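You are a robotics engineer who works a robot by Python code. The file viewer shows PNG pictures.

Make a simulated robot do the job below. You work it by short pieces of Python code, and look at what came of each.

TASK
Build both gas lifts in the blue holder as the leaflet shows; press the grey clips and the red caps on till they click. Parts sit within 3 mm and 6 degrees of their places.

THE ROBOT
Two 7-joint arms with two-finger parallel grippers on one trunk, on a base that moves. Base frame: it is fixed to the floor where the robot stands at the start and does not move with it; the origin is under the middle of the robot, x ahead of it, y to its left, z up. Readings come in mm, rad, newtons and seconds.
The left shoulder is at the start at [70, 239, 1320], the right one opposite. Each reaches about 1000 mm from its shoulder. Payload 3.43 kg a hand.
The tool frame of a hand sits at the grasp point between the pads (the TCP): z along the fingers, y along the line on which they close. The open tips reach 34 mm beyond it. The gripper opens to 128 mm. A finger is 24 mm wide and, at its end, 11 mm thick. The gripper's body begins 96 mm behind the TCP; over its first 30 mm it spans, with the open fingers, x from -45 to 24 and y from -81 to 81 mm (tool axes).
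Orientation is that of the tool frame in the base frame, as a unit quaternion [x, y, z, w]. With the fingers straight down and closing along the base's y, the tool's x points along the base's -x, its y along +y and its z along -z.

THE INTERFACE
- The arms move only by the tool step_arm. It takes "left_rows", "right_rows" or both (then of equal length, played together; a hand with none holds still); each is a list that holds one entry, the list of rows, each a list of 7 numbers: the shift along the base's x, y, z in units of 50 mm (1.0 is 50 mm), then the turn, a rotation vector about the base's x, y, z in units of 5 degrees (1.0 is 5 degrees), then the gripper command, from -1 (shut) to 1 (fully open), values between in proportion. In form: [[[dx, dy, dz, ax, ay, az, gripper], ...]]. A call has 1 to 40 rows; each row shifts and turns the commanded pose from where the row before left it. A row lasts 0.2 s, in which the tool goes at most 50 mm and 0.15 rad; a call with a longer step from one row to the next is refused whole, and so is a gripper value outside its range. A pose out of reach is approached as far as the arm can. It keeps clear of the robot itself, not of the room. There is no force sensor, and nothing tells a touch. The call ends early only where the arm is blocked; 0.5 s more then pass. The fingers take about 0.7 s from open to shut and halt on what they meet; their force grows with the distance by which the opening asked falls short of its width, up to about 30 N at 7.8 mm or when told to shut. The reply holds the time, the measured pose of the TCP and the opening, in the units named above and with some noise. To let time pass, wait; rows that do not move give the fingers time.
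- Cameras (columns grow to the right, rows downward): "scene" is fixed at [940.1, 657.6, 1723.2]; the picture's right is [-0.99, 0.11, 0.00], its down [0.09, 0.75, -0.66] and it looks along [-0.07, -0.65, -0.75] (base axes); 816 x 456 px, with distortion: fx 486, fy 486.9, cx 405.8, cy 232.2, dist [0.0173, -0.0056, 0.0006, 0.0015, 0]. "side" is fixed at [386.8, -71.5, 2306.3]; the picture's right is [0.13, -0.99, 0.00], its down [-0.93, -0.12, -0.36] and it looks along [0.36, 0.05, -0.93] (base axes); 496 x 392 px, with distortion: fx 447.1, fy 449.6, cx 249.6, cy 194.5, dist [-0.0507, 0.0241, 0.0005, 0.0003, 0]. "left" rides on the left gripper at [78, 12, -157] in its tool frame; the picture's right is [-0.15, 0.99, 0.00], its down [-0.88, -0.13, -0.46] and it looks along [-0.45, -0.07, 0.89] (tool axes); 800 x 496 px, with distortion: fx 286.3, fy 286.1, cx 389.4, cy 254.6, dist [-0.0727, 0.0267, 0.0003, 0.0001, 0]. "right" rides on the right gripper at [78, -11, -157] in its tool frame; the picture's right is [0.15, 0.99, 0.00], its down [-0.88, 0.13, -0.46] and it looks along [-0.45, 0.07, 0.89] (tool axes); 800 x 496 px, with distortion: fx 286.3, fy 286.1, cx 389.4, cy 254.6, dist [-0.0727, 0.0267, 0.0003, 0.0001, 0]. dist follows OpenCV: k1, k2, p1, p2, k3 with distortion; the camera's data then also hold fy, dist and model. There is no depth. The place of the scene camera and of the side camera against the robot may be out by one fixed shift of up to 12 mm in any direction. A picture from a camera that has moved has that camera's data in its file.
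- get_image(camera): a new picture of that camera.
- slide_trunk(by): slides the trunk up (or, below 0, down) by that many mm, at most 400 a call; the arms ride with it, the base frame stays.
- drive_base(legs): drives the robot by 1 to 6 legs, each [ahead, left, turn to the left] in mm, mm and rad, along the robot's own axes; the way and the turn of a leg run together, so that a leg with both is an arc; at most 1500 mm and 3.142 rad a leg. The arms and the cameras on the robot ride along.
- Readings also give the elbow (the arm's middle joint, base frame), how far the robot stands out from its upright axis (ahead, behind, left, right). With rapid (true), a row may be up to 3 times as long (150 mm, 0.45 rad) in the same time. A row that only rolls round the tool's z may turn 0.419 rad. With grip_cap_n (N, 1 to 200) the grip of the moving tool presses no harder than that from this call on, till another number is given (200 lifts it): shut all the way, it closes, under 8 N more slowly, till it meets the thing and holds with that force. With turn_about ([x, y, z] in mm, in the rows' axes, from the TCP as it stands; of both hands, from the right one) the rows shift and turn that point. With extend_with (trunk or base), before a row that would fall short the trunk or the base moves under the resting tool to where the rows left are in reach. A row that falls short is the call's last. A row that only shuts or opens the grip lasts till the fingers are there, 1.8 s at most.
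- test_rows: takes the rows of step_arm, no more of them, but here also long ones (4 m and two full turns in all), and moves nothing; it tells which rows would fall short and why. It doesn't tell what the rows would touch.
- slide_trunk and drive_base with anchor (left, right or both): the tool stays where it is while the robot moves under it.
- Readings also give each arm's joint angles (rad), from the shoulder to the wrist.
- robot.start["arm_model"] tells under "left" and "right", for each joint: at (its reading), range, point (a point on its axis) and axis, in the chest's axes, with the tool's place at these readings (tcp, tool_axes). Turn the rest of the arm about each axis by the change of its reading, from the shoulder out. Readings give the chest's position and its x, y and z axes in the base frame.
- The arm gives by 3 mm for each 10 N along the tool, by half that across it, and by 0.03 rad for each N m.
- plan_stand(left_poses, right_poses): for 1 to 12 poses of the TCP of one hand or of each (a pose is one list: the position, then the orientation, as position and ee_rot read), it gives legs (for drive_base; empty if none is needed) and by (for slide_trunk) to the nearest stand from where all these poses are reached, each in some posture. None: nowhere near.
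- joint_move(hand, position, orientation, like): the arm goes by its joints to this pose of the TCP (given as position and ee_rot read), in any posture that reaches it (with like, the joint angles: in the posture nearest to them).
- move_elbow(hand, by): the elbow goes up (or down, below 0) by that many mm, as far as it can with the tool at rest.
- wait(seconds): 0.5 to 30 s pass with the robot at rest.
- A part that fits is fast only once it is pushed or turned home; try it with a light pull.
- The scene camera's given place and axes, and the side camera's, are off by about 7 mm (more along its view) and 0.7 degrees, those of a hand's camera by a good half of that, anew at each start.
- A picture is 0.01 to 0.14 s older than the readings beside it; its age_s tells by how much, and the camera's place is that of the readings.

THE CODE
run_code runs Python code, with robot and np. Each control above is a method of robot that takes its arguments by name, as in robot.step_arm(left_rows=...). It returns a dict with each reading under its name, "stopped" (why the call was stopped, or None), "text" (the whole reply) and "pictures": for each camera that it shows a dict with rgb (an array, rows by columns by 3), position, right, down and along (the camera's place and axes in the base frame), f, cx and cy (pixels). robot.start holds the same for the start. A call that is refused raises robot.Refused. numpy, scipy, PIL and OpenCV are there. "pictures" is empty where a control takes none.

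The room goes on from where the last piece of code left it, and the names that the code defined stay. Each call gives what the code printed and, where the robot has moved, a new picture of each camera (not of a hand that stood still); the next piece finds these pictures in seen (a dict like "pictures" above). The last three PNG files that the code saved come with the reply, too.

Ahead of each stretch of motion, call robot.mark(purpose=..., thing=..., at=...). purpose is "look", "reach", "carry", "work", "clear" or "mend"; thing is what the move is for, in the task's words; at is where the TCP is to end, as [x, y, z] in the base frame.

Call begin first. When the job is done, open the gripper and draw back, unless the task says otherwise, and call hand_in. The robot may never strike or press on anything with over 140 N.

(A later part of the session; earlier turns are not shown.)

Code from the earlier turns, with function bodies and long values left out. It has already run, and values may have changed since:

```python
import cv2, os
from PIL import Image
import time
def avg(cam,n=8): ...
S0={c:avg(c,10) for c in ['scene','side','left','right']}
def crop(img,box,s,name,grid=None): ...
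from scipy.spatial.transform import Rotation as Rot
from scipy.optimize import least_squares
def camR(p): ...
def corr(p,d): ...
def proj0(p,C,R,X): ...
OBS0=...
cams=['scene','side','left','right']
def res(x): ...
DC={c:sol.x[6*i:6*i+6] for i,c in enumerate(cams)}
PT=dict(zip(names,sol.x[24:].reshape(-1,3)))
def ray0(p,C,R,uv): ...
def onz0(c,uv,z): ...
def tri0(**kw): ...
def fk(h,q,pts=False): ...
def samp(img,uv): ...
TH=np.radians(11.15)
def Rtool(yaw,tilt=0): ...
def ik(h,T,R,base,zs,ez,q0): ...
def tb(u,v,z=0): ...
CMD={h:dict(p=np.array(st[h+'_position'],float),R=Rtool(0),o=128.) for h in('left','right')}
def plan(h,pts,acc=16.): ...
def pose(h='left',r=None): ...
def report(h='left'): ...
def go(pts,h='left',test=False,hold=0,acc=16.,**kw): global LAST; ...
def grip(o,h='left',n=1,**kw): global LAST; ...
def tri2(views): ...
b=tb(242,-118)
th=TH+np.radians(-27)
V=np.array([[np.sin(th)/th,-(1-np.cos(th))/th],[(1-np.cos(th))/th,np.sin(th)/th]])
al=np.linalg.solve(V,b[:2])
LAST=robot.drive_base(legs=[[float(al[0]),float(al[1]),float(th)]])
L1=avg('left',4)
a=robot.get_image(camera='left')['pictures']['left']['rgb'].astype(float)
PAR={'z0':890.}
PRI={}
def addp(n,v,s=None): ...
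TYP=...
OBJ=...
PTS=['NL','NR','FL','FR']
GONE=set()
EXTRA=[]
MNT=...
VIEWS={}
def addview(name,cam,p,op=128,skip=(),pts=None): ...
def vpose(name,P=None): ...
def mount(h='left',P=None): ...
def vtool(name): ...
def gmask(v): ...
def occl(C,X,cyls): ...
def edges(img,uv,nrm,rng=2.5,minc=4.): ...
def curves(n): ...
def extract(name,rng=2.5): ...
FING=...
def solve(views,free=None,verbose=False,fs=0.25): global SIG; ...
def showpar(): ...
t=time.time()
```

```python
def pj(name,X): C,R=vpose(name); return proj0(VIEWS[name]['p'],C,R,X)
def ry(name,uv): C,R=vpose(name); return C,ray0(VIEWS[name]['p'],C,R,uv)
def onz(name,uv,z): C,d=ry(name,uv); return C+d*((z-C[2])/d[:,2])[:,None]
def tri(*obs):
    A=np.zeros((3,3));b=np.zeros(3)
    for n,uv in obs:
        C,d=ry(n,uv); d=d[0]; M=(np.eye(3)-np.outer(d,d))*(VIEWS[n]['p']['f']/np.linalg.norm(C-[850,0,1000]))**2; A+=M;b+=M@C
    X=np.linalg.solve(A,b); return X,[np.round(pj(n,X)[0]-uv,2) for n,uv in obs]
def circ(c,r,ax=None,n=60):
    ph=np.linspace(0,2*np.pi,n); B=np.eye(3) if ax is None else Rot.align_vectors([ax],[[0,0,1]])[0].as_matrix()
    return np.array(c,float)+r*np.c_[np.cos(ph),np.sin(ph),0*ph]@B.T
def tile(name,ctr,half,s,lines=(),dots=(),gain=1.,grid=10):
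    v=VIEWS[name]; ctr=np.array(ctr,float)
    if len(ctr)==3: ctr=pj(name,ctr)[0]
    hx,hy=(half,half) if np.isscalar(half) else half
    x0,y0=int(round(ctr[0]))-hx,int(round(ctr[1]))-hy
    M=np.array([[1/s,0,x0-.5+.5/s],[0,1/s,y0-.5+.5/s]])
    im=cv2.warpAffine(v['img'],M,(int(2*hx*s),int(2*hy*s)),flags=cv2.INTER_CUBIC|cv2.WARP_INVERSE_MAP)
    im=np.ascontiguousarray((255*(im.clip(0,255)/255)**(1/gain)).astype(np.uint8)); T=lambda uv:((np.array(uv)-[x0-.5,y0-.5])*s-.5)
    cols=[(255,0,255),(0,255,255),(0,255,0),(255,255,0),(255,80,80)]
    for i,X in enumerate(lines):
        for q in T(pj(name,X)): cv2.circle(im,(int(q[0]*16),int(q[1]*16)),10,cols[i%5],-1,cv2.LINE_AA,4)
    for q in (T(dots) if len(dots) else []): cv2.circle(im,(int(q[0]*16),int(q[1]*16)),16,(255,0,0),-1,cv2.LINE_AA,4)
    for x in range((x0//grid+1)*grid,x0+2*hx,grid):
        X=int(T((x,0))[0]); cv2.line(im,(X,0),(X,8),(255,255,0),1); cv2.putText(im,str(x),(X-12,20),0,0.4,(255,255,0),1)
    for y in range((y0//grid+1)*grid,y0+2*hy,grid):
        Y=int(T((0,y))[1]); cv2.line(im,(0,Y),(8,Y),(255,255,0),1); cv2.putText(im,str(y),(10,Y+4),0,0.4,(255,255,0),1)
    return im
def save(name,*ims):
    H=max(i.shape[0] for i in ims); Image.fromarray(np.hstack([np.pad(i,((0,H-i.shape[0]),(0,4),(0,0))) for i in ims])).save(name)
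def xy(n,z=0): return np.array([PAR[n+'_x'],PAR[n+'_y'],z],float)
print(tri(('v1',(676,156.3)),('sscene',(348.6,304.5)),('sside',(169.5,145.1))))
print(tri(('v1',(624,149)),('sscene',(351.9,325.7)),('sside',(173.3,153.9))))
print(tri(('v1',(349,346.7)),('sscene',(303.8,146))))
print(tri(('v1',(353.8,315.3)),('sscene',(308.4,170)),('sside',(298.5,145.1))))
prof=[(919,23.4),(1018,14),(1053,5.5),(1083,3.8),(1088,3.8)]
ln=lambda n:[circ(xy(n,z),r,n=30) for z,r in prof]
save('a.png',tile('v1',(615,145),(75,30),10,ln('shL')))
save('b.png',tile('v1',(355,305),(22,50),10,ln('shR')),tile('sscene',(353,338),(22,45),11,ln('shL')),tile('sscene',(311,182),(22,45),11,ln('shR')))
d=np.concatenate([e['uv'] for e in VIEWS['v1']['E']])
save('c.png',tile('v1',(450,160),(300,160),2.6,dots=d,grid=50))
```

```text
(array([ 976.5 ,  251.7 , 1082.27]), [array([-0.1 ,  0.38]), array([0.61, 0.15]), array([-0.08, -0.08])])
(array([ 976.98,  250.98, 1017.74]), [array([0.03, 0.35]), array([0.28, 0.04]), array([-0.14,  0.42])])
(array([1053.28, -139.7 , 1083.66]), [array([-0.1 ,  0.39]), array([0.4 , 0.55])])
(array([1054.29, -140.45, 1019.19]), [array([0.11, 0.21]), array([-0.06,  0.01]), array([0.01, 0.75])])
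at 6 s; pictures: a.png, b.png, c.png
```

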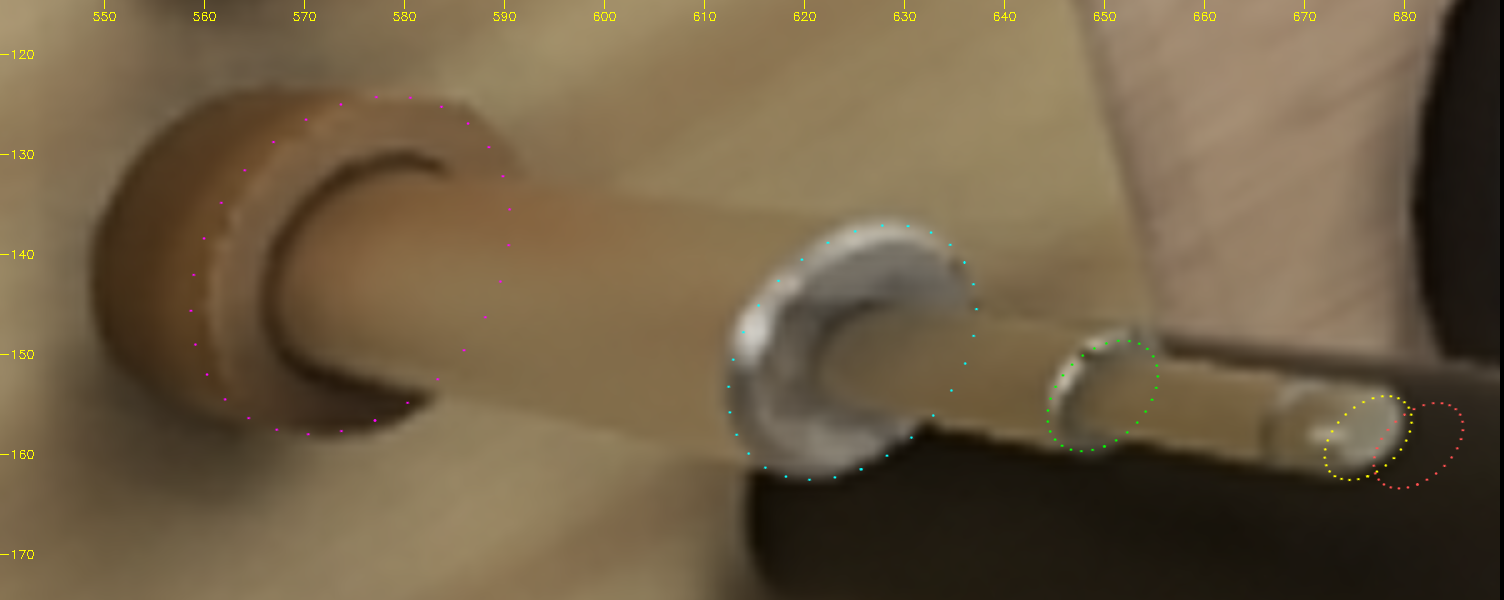

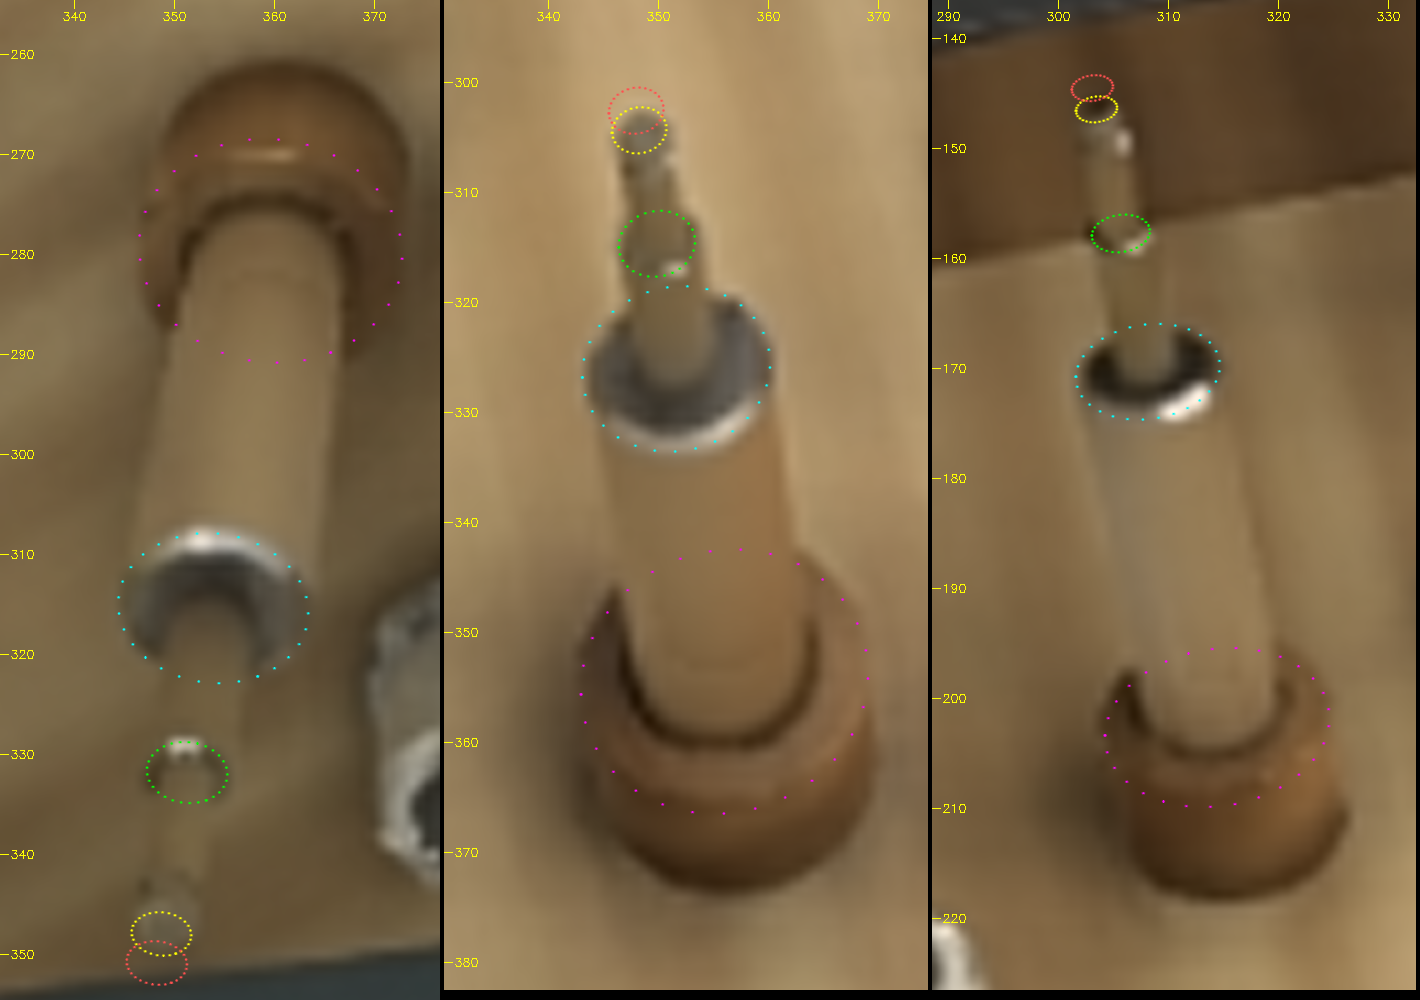

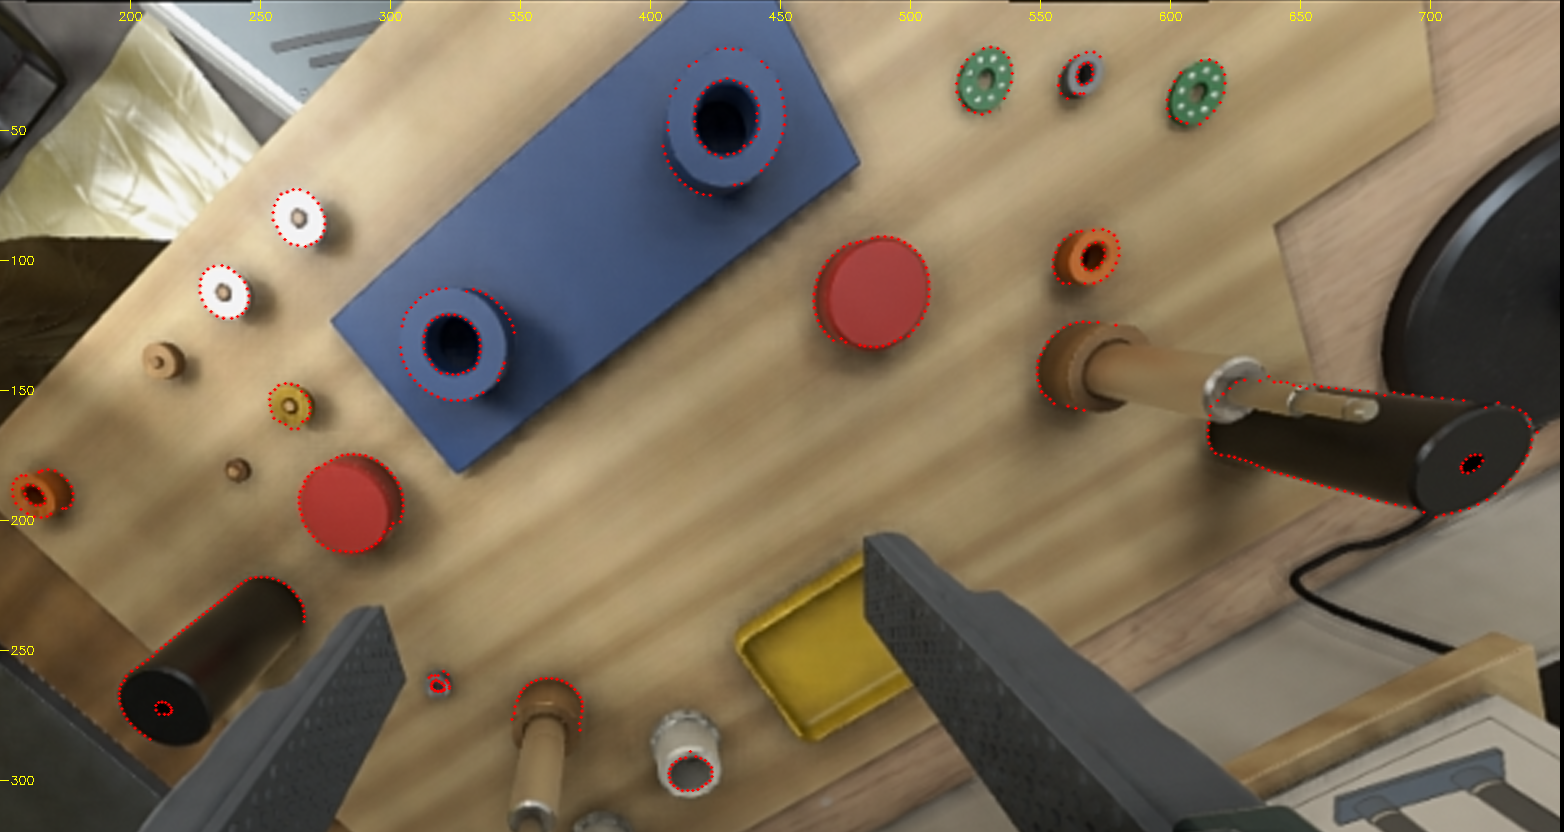

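```python
T,R=pose(); print(vtool('v1')[0],np.degrees(Rot.from_matrix(vtool('v1')[1]@R.T).as_rotvec()))
yaw=np.degrees(np.arctan2(-R[1,0],-R[0,0])); print(yaw)
CMD['left']=dict(p=T,R=Rtool(yaw),o=128.)
robot.mark(purpose='reach',thing='left gas cartridge',at=[977,251,1010])
go([dict(p=[970,225,1165],R=Rtool(0),o=70,r=40),dict(p=[977,251,1125],o=64)])
```

```text
[ 901.85  -13.04 1202.25] [ 0.14 -0.15 -0.03]
-16.551850889971472
t 9.4 stop None pos [ 975.4  251.3 1126.5] err [-1.6  0.3  1.5] rot err deg [-0.11  0.23  0.11] open 64.1 q [1.564, 1.162, -1.443, 1.587, -1.571, 1.691, -2.426] elb [699.7, 443.1, 1325.0] chest [266.4, -71.9, 1320.2]
at 9 s; pictures: scene, left, side
```

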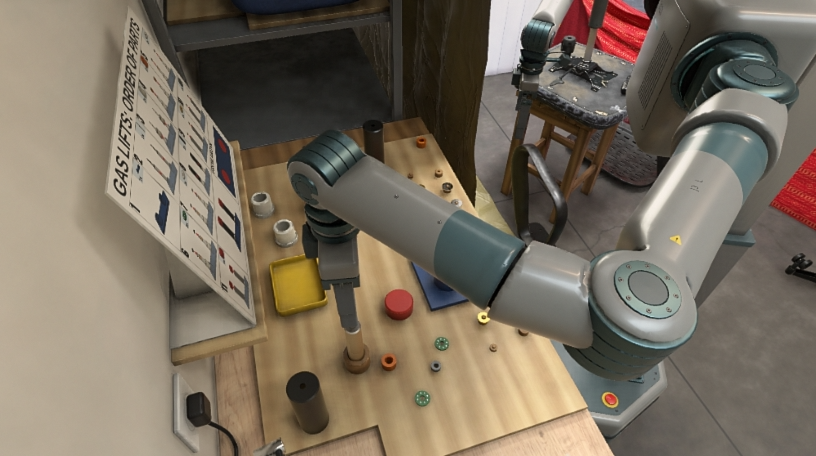

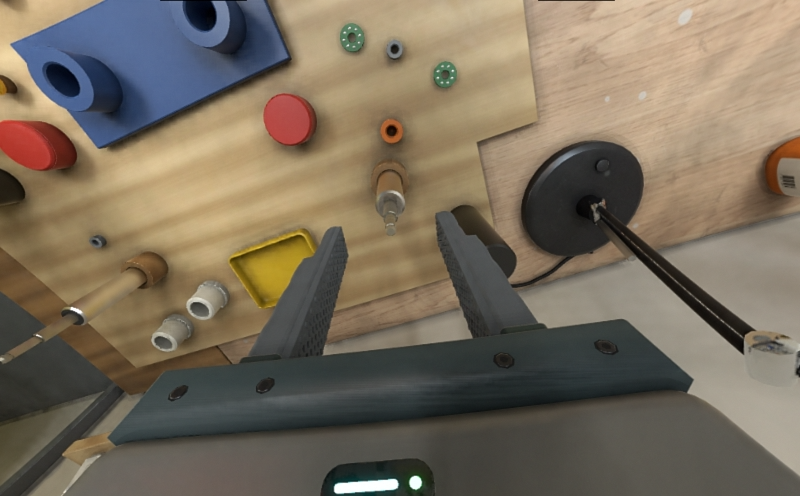

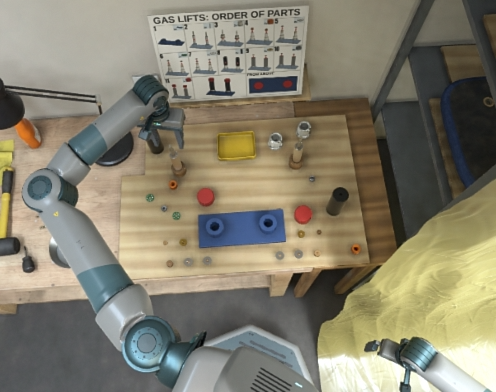

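```python
def snap(name,n=2,skip=(),glob=False,rngs=(4,2.5,2)):
    v=addview(name,'left',avg('left',n),op=LAST['left_opening'],skip=skip); v['cmd']=dict(CMD['left']); v['read']=pose()
    loc(name,rngs); return v
def loc(name,rngs=(4,2.5,2),pr=True):
    for rng in rngs:
        extract(name,rng); solve([name],lambda k:k.startswith(name+'_'),verbose=pr and rng==rngs[-1])
    if pr: tell(name)
def tell(name):
    v=VIEWS[name]; T,R=vtool(name)
    if 'cmd' in v: print(name,'vis TCP',T,'vis-cmd',T-v['cmd']['p'],np.degrees(Rot.from_matrix(R@v['cmd']['R'].T).as_rotvec()),'vis-read',T-v['read'][0],np.degrees(Rot.from_matrix(R@v['read'][1].T).as_rotvec()))
def cartcyl(n,dz=0): x,y,_=xy(n); return [(x,y,17,900,1020+dz),(x,y,8,900,1086+dz)]
EXTRA[:]=cartcyl('shL')+cartcyl('shR')
for v in VIEWS.values(): v['extra']=list(EXTRA)
snap('v2')
for it in range(2):
    for n in VIEWS: extract(n,2)
    solve(list(VIEWS),verbose=it==1)
showpar(); tell('v2'); print(vtool('v1')[0])
print('lamp joint',tri(('v2',(770,357)),('sside',(98,100))))
ln=lambda n:[circ(xy(n,z),r,n=30) for z,r in [(1018,14),(1053,5.5),(1082.5,3.8)]]
save('a.png',tile('v2',(390,200),(60,45),11,ln('shL')))
save('b.png',tile('v2',(120,305),(120,65),6,ln('shR')))
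```

```text
v2 509 med px 0.203 [-1.07  0.65  0.9   0.29 -0.62  4.24]
v2 vis TCP [ 976.34  251.19 1125.35] vis-cmd [-0.66  0.19  0.35] [ 0.05  0.1  -0.03] vis-read [ 0.94 -0.11 -1.15] [ 0.16 -0.13 -0.14]
sscene 706 med px 0.128 [0 0 0 0 0 0]
sside 490 med px 0.143 [0 0 0 0 0 0]
sleft 318 med px 0.126 [-0.25  0.03  0.19  0.7   0.43 -1.02]
sright 169 med px 0.127 [-0.29  0.14 -0.23  0.58 -1.65 -1.45]
v1 701 med px 0.143 [ 0.67  0.31 -0.57 -0.69  0.63  0.  ]
v2 508 med px 0.147 [-0.6   0.05  0.51 -0.2  -0.34  2.64]
scene [ 3.03  8.83 -6.83 -0.04  0.18 -0.12]
side [ 1.88  3.2  13.6  -0.13 -0.25  0.09]
left [-1.19 -2.66  6.81 -0.03  0.26  0.04]
right [ 5.68 -0.29 -1.84  0.29 -0.36 -0.21]
{'z0': 889.25, 'sock_r': 27.48, 'sock_z': 936.3, 'sock_h': 15.09, 'cap_r': 28.15, 'cap_z': 915.2, 'orange_r': 13.33, 'orange_z': 906.04, 'orange_h': 6.45, 'green_r': 13.59, 'green_z': 892.22, 'green_h': 5.0, 'clip_r': 8.45, 'clip_z': 897.37, 'clip_h': 4.21, 'steel_r': 13.29, 'steel_z': 903.83, 'brass_r': 11.81, 'brass_z': 903.77, 'tube_r': 24.41, 'tube_z': 1021.09, 'tube_h': 3.94, 'sleeve_r': 22.0, 'sleeve_z': 934.19, 'sleeve_h': 14.34, 'cup_r': 23.5, 'cup_z': 920.0, 'plate_z': 899.16, 'steel_b': 901.63, 'brass_b': 902.06, 'fw': 11.44}
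{'HL': (784.1, 96.2), 'HR': (816.9, -70.7), 'capL': (889.7, 145.0), 'capR': (868.7, -180.3), 'oL': (920.4, 262.7), 'oR': (776.5, -357.5), 'g1': (817.5, 233.0), 'g2': (868.6, 333.3), 'cL': (835.4, 278.2), 'cR': (1002.9, -201.5), 'sL1': (679.8, 106.4), 'sL2': (668.2, 165.2), 'sR1': (724.9, -119.3), 'sR2': (736.5, -178.2), 'bL': (729.0, 192.4), 'bR': (802.6, -180.3), 'tL': (1055.1, 347.6), 'tR': (906.3, -279.7), 'w1': (1120.9, -62.4), 'w2': (1177.6, -156.5), 'shL': (977.5, 251.9), 'shR': (1055.1, -140.6)}
v2 vis TCP [ 975.79  251.79 1125.46] vis-cmd [-1.21  0.79  0.46] [0.02 0.08 0.06] vis-read [ 0.39  0.49 -1.04] [ 0.13 -0.15 -0.05]
[ 901.83  -12.67 1202.34]
lamp joint (array([1064.22,  475.5 , 1153.68]), [array([ 0.13, -0.16]), array([ 0.13, -0.16])])
at 9 s; pictures: a.png, b.png
```

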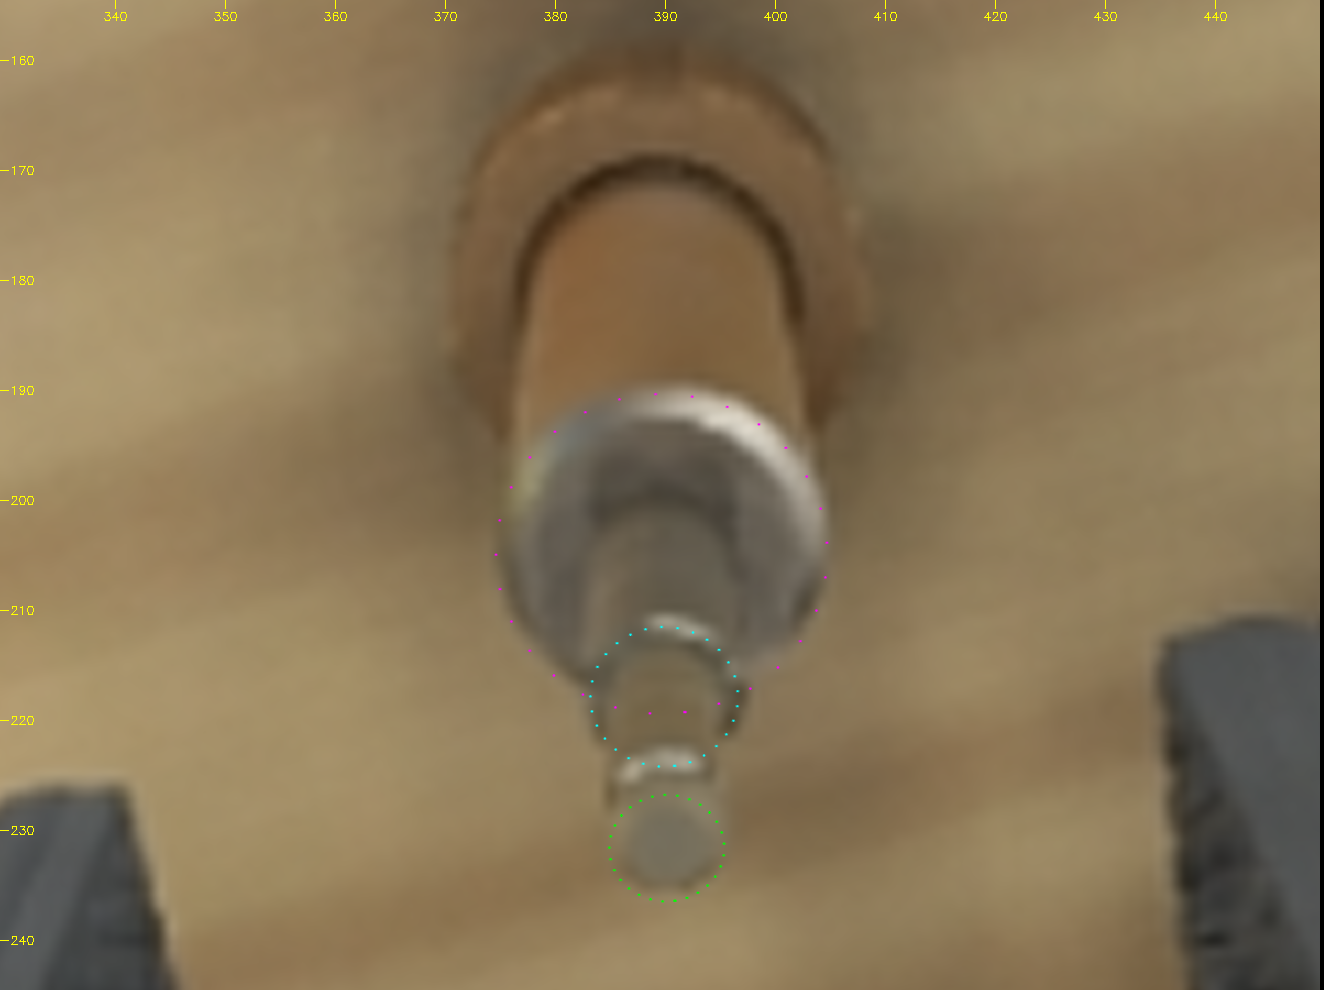

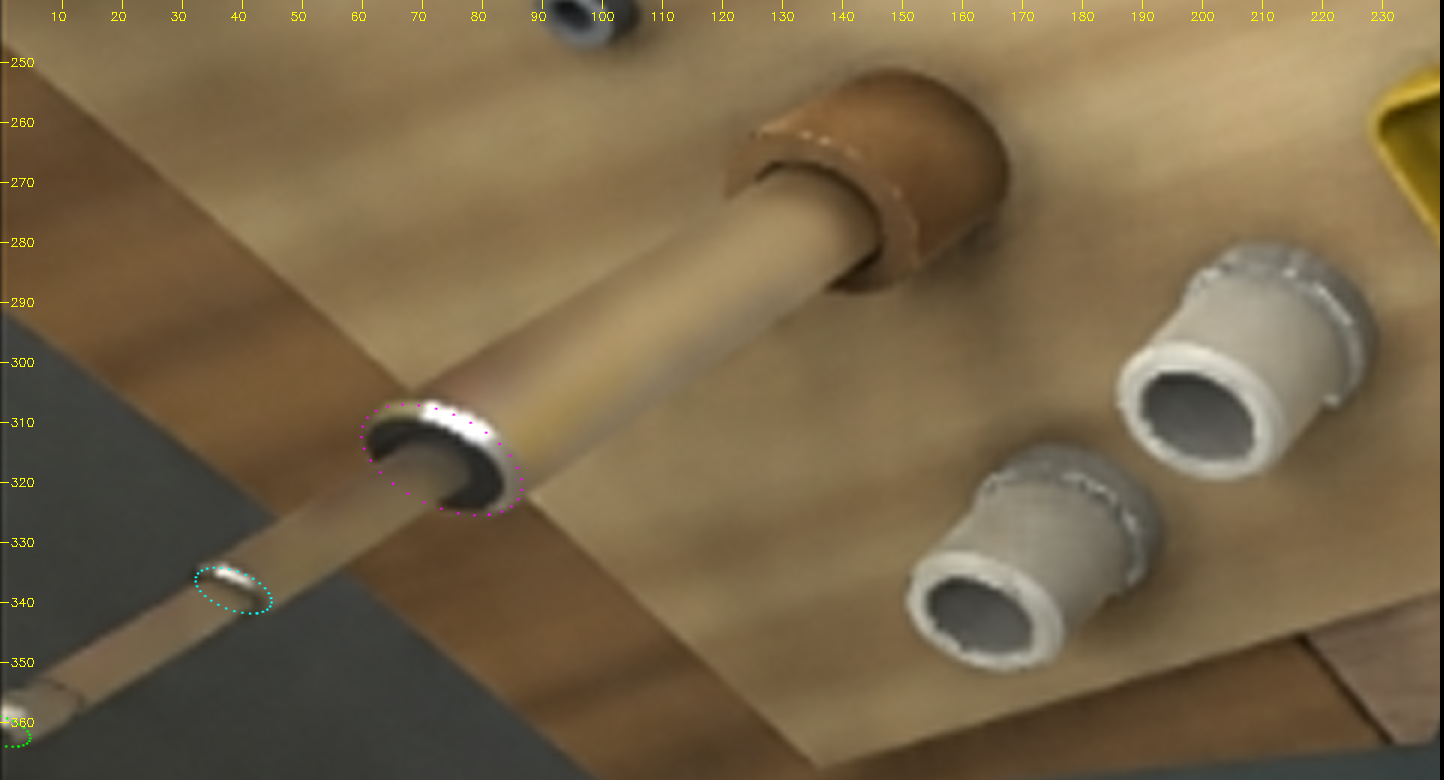

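```python
def off(name):
    v=VIEWS[name]; T,R=vtool(name); return T-v['cmd']['p']
robot.mark(purpose='reach',thing='left gas cartridge',at=[977,252,1010])
go([dict(p=xy('shL',1010)-off('v2'),o=46,v=35)])
grip(0)
```

```text
t 11.5 stop None pos [ 976.4  251.3 1009.9] err [-2.31  0.18  0.36] rot err deg [0.   0.23 0.11] open 46.0 q [1.398, 1.154, -1.52, 1.574, -1.641, 1.464, -2.429] elb [698.4, 445.6, 1285.2] chest [266.5, -71.8, 1319.9]
t 12.4 stop None pos [ 976.5  251.7 1009.9] err [-2.21  0.58  0.36] rot err deg [0.11 0.34 0.11] open 27.4 q [1.398, 1.154, -1.52, 1.573, -1.639, 1.468, -2.431] elb [698.4, 445.6, 1285.2] chest [266.4, -71.8, 1319.9]
at 12 s; pictures: scene, left, side
```

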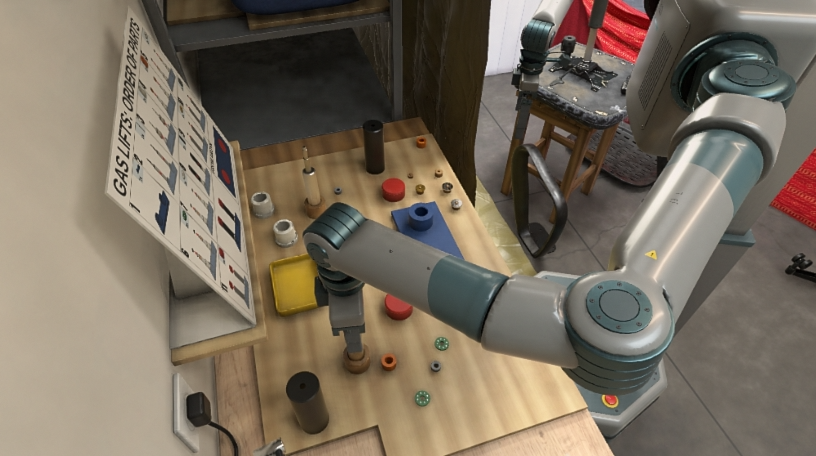

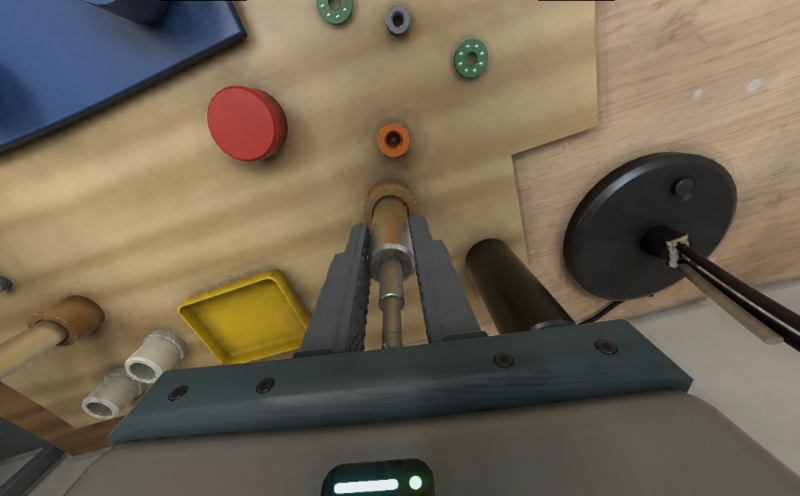

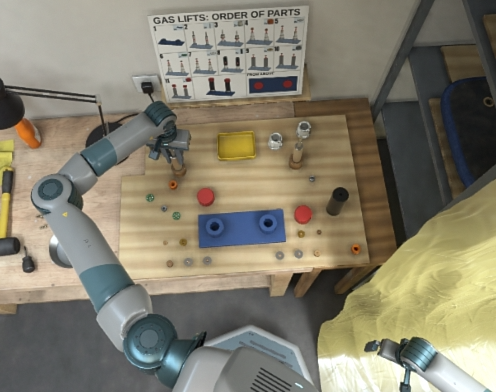

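```python
snap('v3')
ln=lambda n:[circ(xy(n,z),r,n=40) for z,r in [(921,14),(1018,14),(1053,5.5),(1074,3.9)]]
save('a.png',tile('v3',(390,262),(60,92),7,ln('shL')))
```

```text
v3 405 med px 0.156 [-0.34  0.87 -0.97 -0.08  1.22  0.99]
v3 vis TCP [ 975.96  251.26 1010.02] vis-cmd [-2.75  0.14  0.49] [0.15 0.38 0.03] vis-read [-0.54 -0.44  0.12] [ 0.04  0.03 -0.08]
at 12 s; pictures: a.png
```

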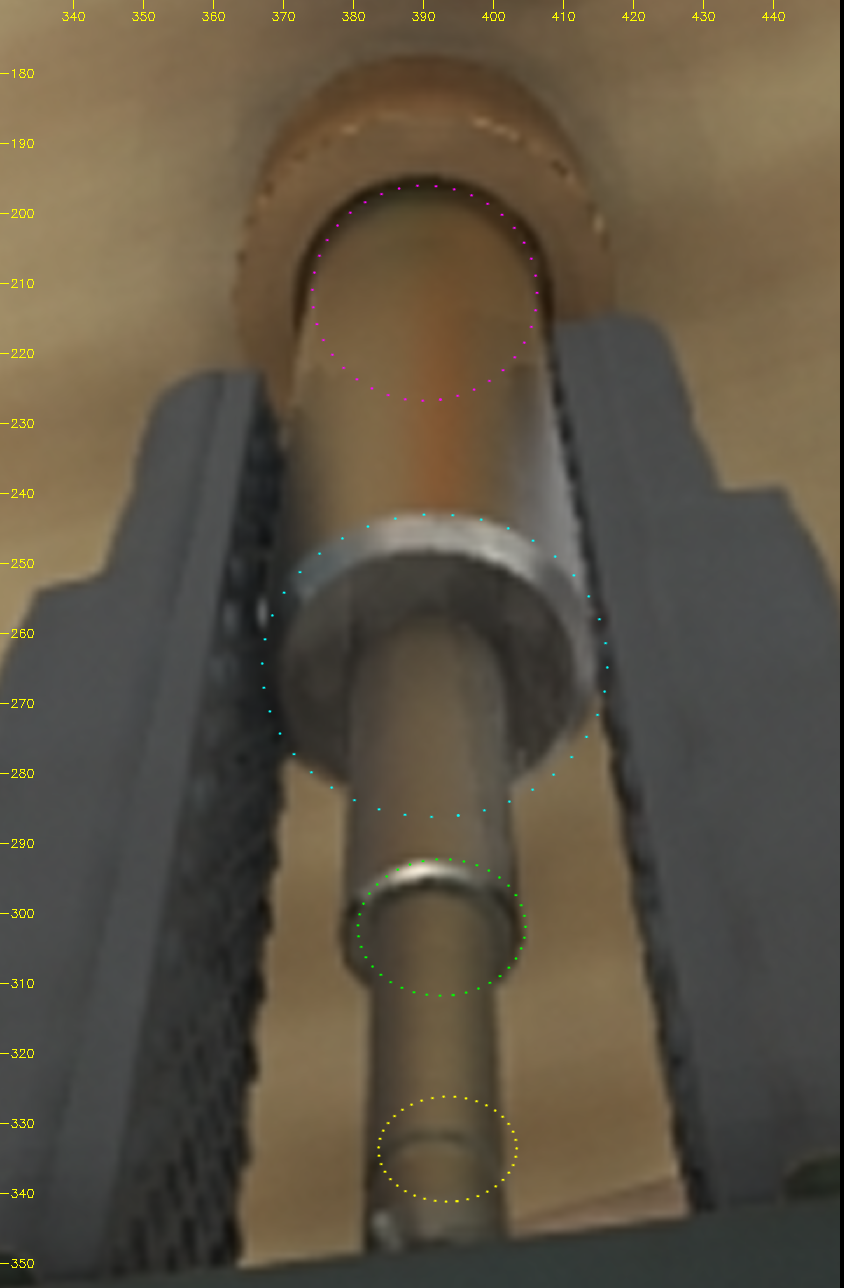

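```python
robot.mark(purpose='carry',thing='left gas cartridge',at=[784,96,1020])
p=CMD['left']['p']
go([dict(p=p+[0,0,85],v=25,r=40),dict(p=xy('HL',1095)+[0,-.3,0],r=20),dict(p=xy('HL',1068)+[0,-.3,0],v=20)])
```

```text
t 15.3 stop None pos [ 780.5   95.4 1068.1] err [-3.56 -0.52  0.1 ] rot err deg [0.11 0.34 0.23] open 27.4 q [1.454, 1.103, -1.489, 2.295, -1.621, 1.59, -1.662] elb [714.6, 428.7, 1301.5] chest [267.1, -71.0, 1323.1]
at 15 s; pictures: scene, left, side
```

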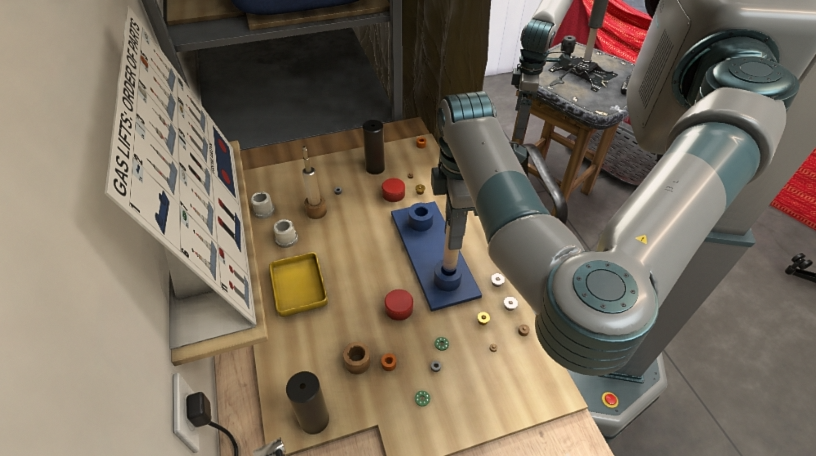

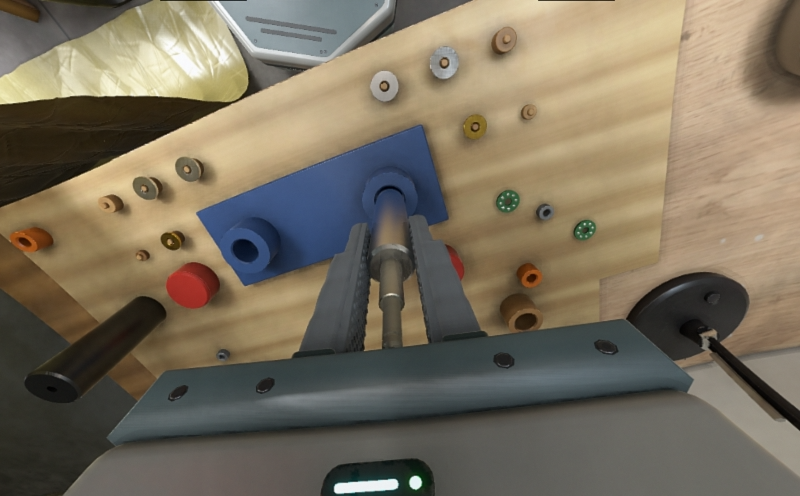

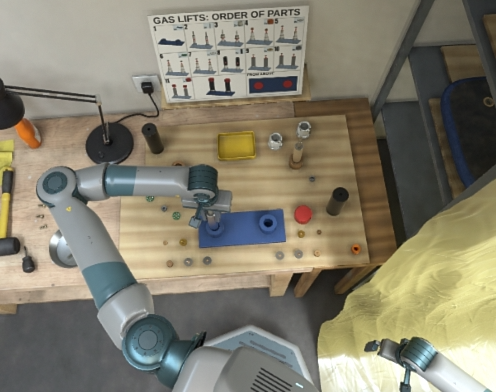

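```python
EXTRA[:]=cartcyl('shR')+[(PAR['HL_x']-3,PAR['HL_y'],17,947,1140)]
snap('v4')
def snapfix(name,cam='scene',n=3):
    v=addview(name,cam,avg(cam,n)); return v
snapfix('c4')
for it in range(2):
    vs=[n for n in VIEWS if n[0]!='c']
    for n in vs: extract(n,2)
    solve(vs,verbose=it==1)
showpar(); [tell(n) for n in ('v2','v3','v4')]
def carry(X,a,b):
    Ta,Ra=vtool(a); Tb,Rb=vtool(b); return (np.array(X)-Ta)@Ra@Rb.T+Tb
foot=carry(xy('shL',PAR['z0']),'v3','v4'); print('foot',foot,foot-xy('HL',PAR['sock_z']))
ln=[carry(circ(xy('shL',z),r,n=40),'v3','v4') for z,r in [(PAR['z0'],14),(1018,14),(1053,5.5)]]+[circ(xy('HL',PAR['sock_z']),15)]
save('a.png',tile('v4',(390,250),(45,85),7,ln,gain=1.4),tile('c4',(450,255),(25,40),14,ln,gain=1.4))
```

```text
v4 675 med px 0.228 [-1.41  2.03  1.41  2.78  2.22  0.4 ]
v4 vis TCP [ 781.42   96.27 1066.96] vis-cmd [-2.64  0.35 -1.04] [0.16 0.42 0.14] vis-read [ 0.92  0.87 -1.14] [ 0.05  0.07 -0.09]
sscene 708 med px 0.127 [0 0 0 0 0 0]
sside 486 med px 0.138 [0 0 0 0 0 0]
sleft 316 med px 0.118 [-0.06 -0.2   0.    0.59 -0.15 -1.5 ]
sright 170 med px 0.122 [-0.02 -0.11 -0.1   0.74 -1.43 -1.69]
v1 697 med px 0.162 [ 0.66 -0.29 -0.62 -1.49  0.17 -0.09]
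v2 507 med px 0.145 [-0.27 -0.15  0.39 -0.2  -1.03  2.55]
v3 408 med px 0.136 [ 0.21  0.5  -0.98 -0.02 -0.07  0.74]
v4 672 med px 0.158 [-1.15  1.    1.21  0.73  1.57  0.11]
scene [ 3.94  9.55 -6.68 -0.02  0.16 -0.11]
side [ 2.02  4.59 13.7  -0.09 -0.27  0.08]
left [-1.43 -2.44  6.78  0.02  0.32  0.05]
right [ 5.75 -0.36 -1.81  0.27 -0.38 -0.23]
{'z0': 889.15, 'sock_r': 27.56, 'sock_z': 936.18, 'sock_h': 15.1, 'cap_r': 28.16, 'cap_z': 915.13, 'orange_r': 13.4, 'orange_z': 905.87, 'orange_h': 6.36, 'green_r': 13.53, 'green_z': 892.23, 'green_h': 5.0, 'clip_r': 8.53, 'clip_z': 897.14, 'clip_h': 4.27, 'steel_r': 13.2, 'steel_z': 903.75, 'brass_r': 11.87, 'brass_z': 903.55, 'tube_r': 24.09, 'tube_z': 1021.66, 'tube_h': 4.07, 'sleeve_r': 22.0, 'sleeve_z': 933.76, 'sleeve_h': 14.25, 'cup_r': 23.47, 'cup_z': 920.0, 'plate_z': 899.3, 'steel_b': 900.97, 'brass_b': 901.5, 'fw': 11.44}
{'HL': (783.6, 96.4), 'HR': (816.6, -70.6), 'capL': (889.3, 145.4), 'capR': (868.3, -180.1), 'oL': (920.0, 263.0), 'oR': (776.2, -357.3), 'g1': (817.0, 233.2), 'g2': (868.0, 333.6), 'cL': (834.9, 278.5), 'cR': (1002.5, -201.2), 'sL1': (679.6, 106.5), 'sL2': (667.8, 165.3), 'sR1': (724.6, -118.9), 'sR2': (736.3, -177.7), 'bL': (728.5, 192.7), 'bR': (802.7, -179.8), 'tL': (1054.3, 347.9), 'tR': (905.5, -279.3), 'w1': (1120.6, -62.3), 'w2': (1177.2, -156.3), 'shL': (977.0, 252.1), 'shR': (1054.7, -140.4)}
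v2 vis TCP [ 975.59  252.03 1125.48] vis-cmd [-1.41  1.03  0.48] [-0.02  0.08  0.05] vis-read [ 0.19  0.73 -1.02] [ 0.09 -0.15 -0.07]
v3 vis TCP [ 975.66  251.64 1009.86] vis-cmd [-3.05  0.52  0.32] [0.08 0.39 0.01] vis-read [-0.84 -0.06 -0.04] [-0.04  0.05 -0.1 ]
v4 vis TCP [ 780.74   96.52 1066.84] vis-cmd [-3.32  0.6  -1.16] [0.11 0.31 0.14] vis-read [ 0.24  1.12 -1.26] [-0.01 -0.04 -0.09]
foot [782.22  97.02 946.13] [-1.36  0.6   9.96]
at 15 s; pictures: a.png
```

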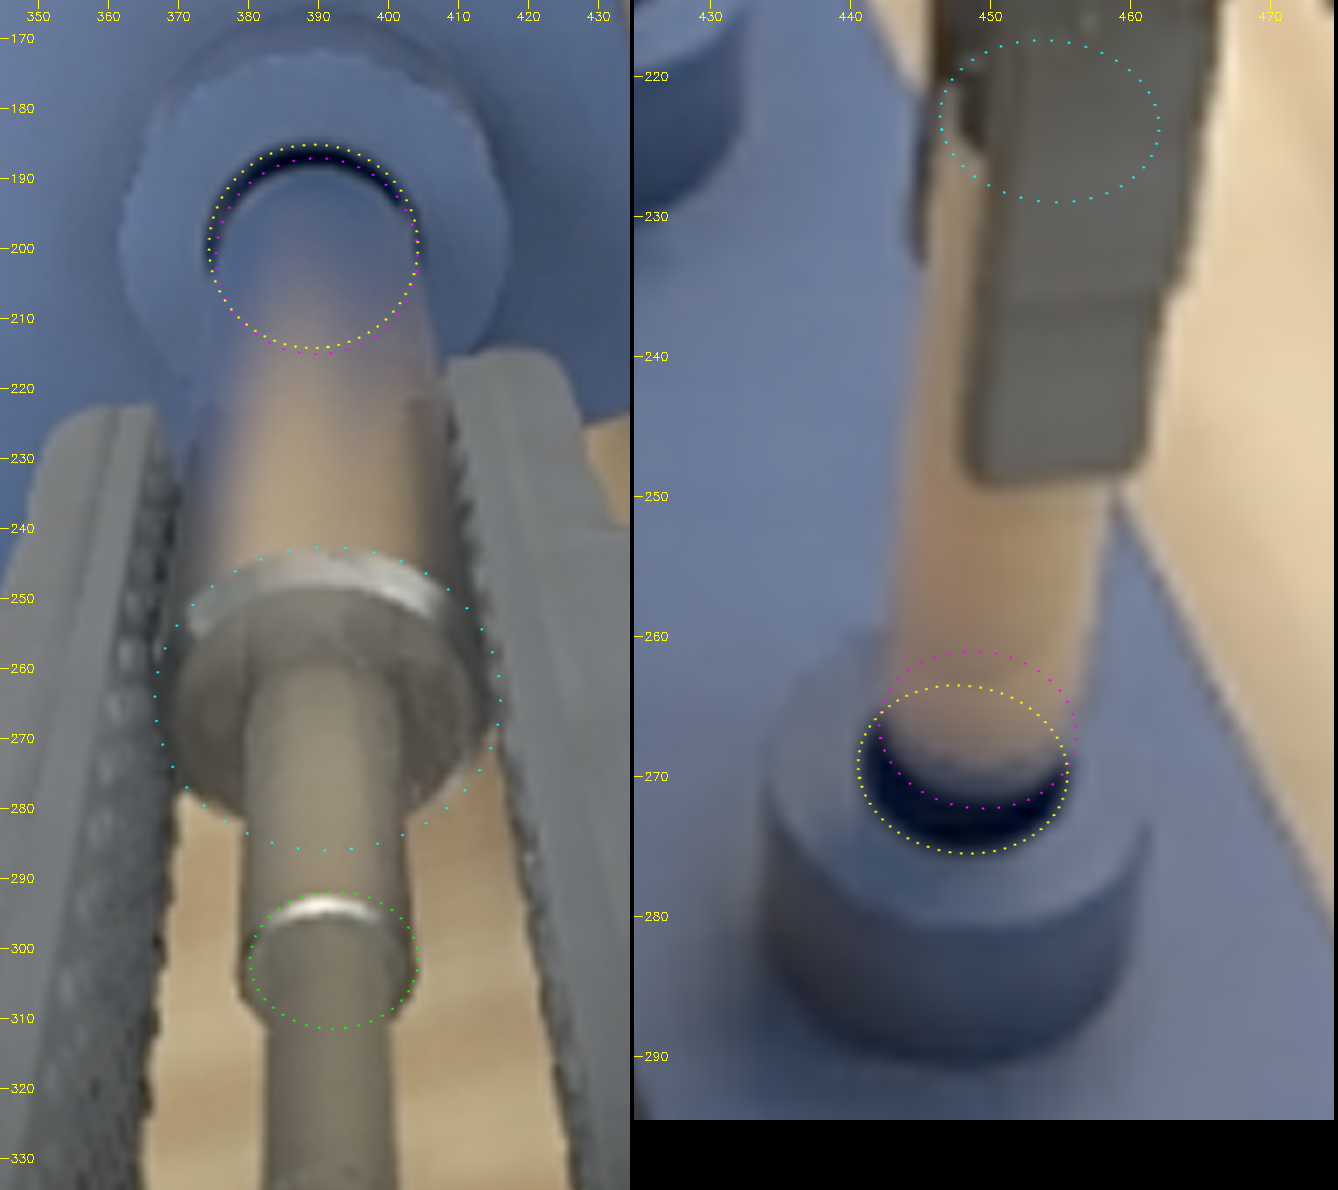

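```python
save('a.png',tile('v1',xy('HL',920),20,16,[circ(xy('HL',z),14.6) for z in (899,907)],gain=2.5),tile('v1',xy('HR',920),20,16,[circ(xy('HR',z),14.6) for z in (899,907)],gain=2.5))
```

```text
at 15 s; pictures: a.png
```

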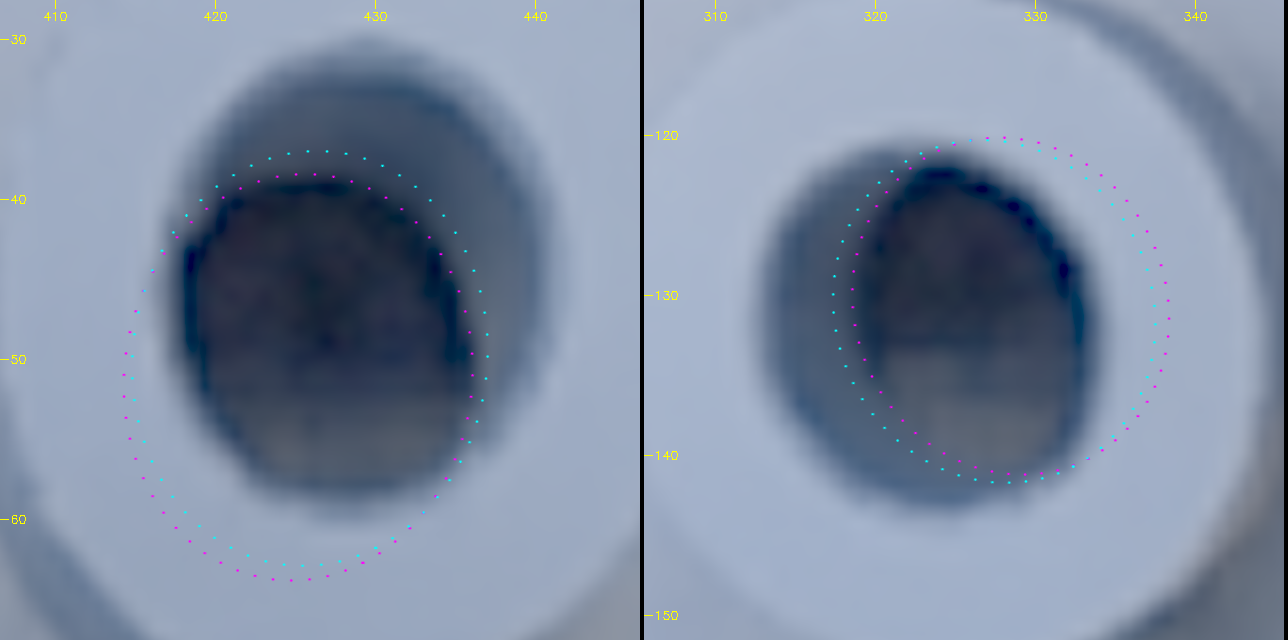

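```python
p=CMD['left']['p']
go([dict(p=p+[1.2,-.4,-4],v=6,r=2),dict(p=p+[1.3,-.4,-16],v=6,r=2),dict(p=p+[1.4,-.4,-49],v=12)],acc=8)
snap('v5')
ln=[carry(circ(xy('shL',z),r,n=40),'v3','v5') for z,r in [(PAR['z0'],14),(1018,14),(1053,5.5)]]+[circ(xy('HL',PAR['sock_z']),15)]
print(carry(xy('shL',PAR['z0']),'v3','v5'))
save('a.png',tile('v5',(390,250),(45,85),7,ln,gain=1.4))
```

```text
t 17.0 stop None pos [ 782.2   94.7 1021.7] err [-3.26 -0.82  2.7 ] rot err deg [0.46 0.23 0.  ] open 27.4 q [1.365, 1.091, -1.525, 2.272, -1.73, 1.534, -1.669] elb [715.0, 428.5, 1280.3] chest [265.6, -72.0, 1323.5]
v5 634 med px 0.167 [-0.21  0.05  0.91  0.52 -0.21  0.77]
v5 vis TCP [ 782.55   95.3  1021.55] vis-cmd [-2.9  -0.22  2.55] [0.35 0.21 0.07] vis-read [ 0.35  0.6  -0.15] [-0.1  -0.01  0.07]
[784.23  96.32 900.85]
at 17 s; pictures: scene, left, side, a.png
```

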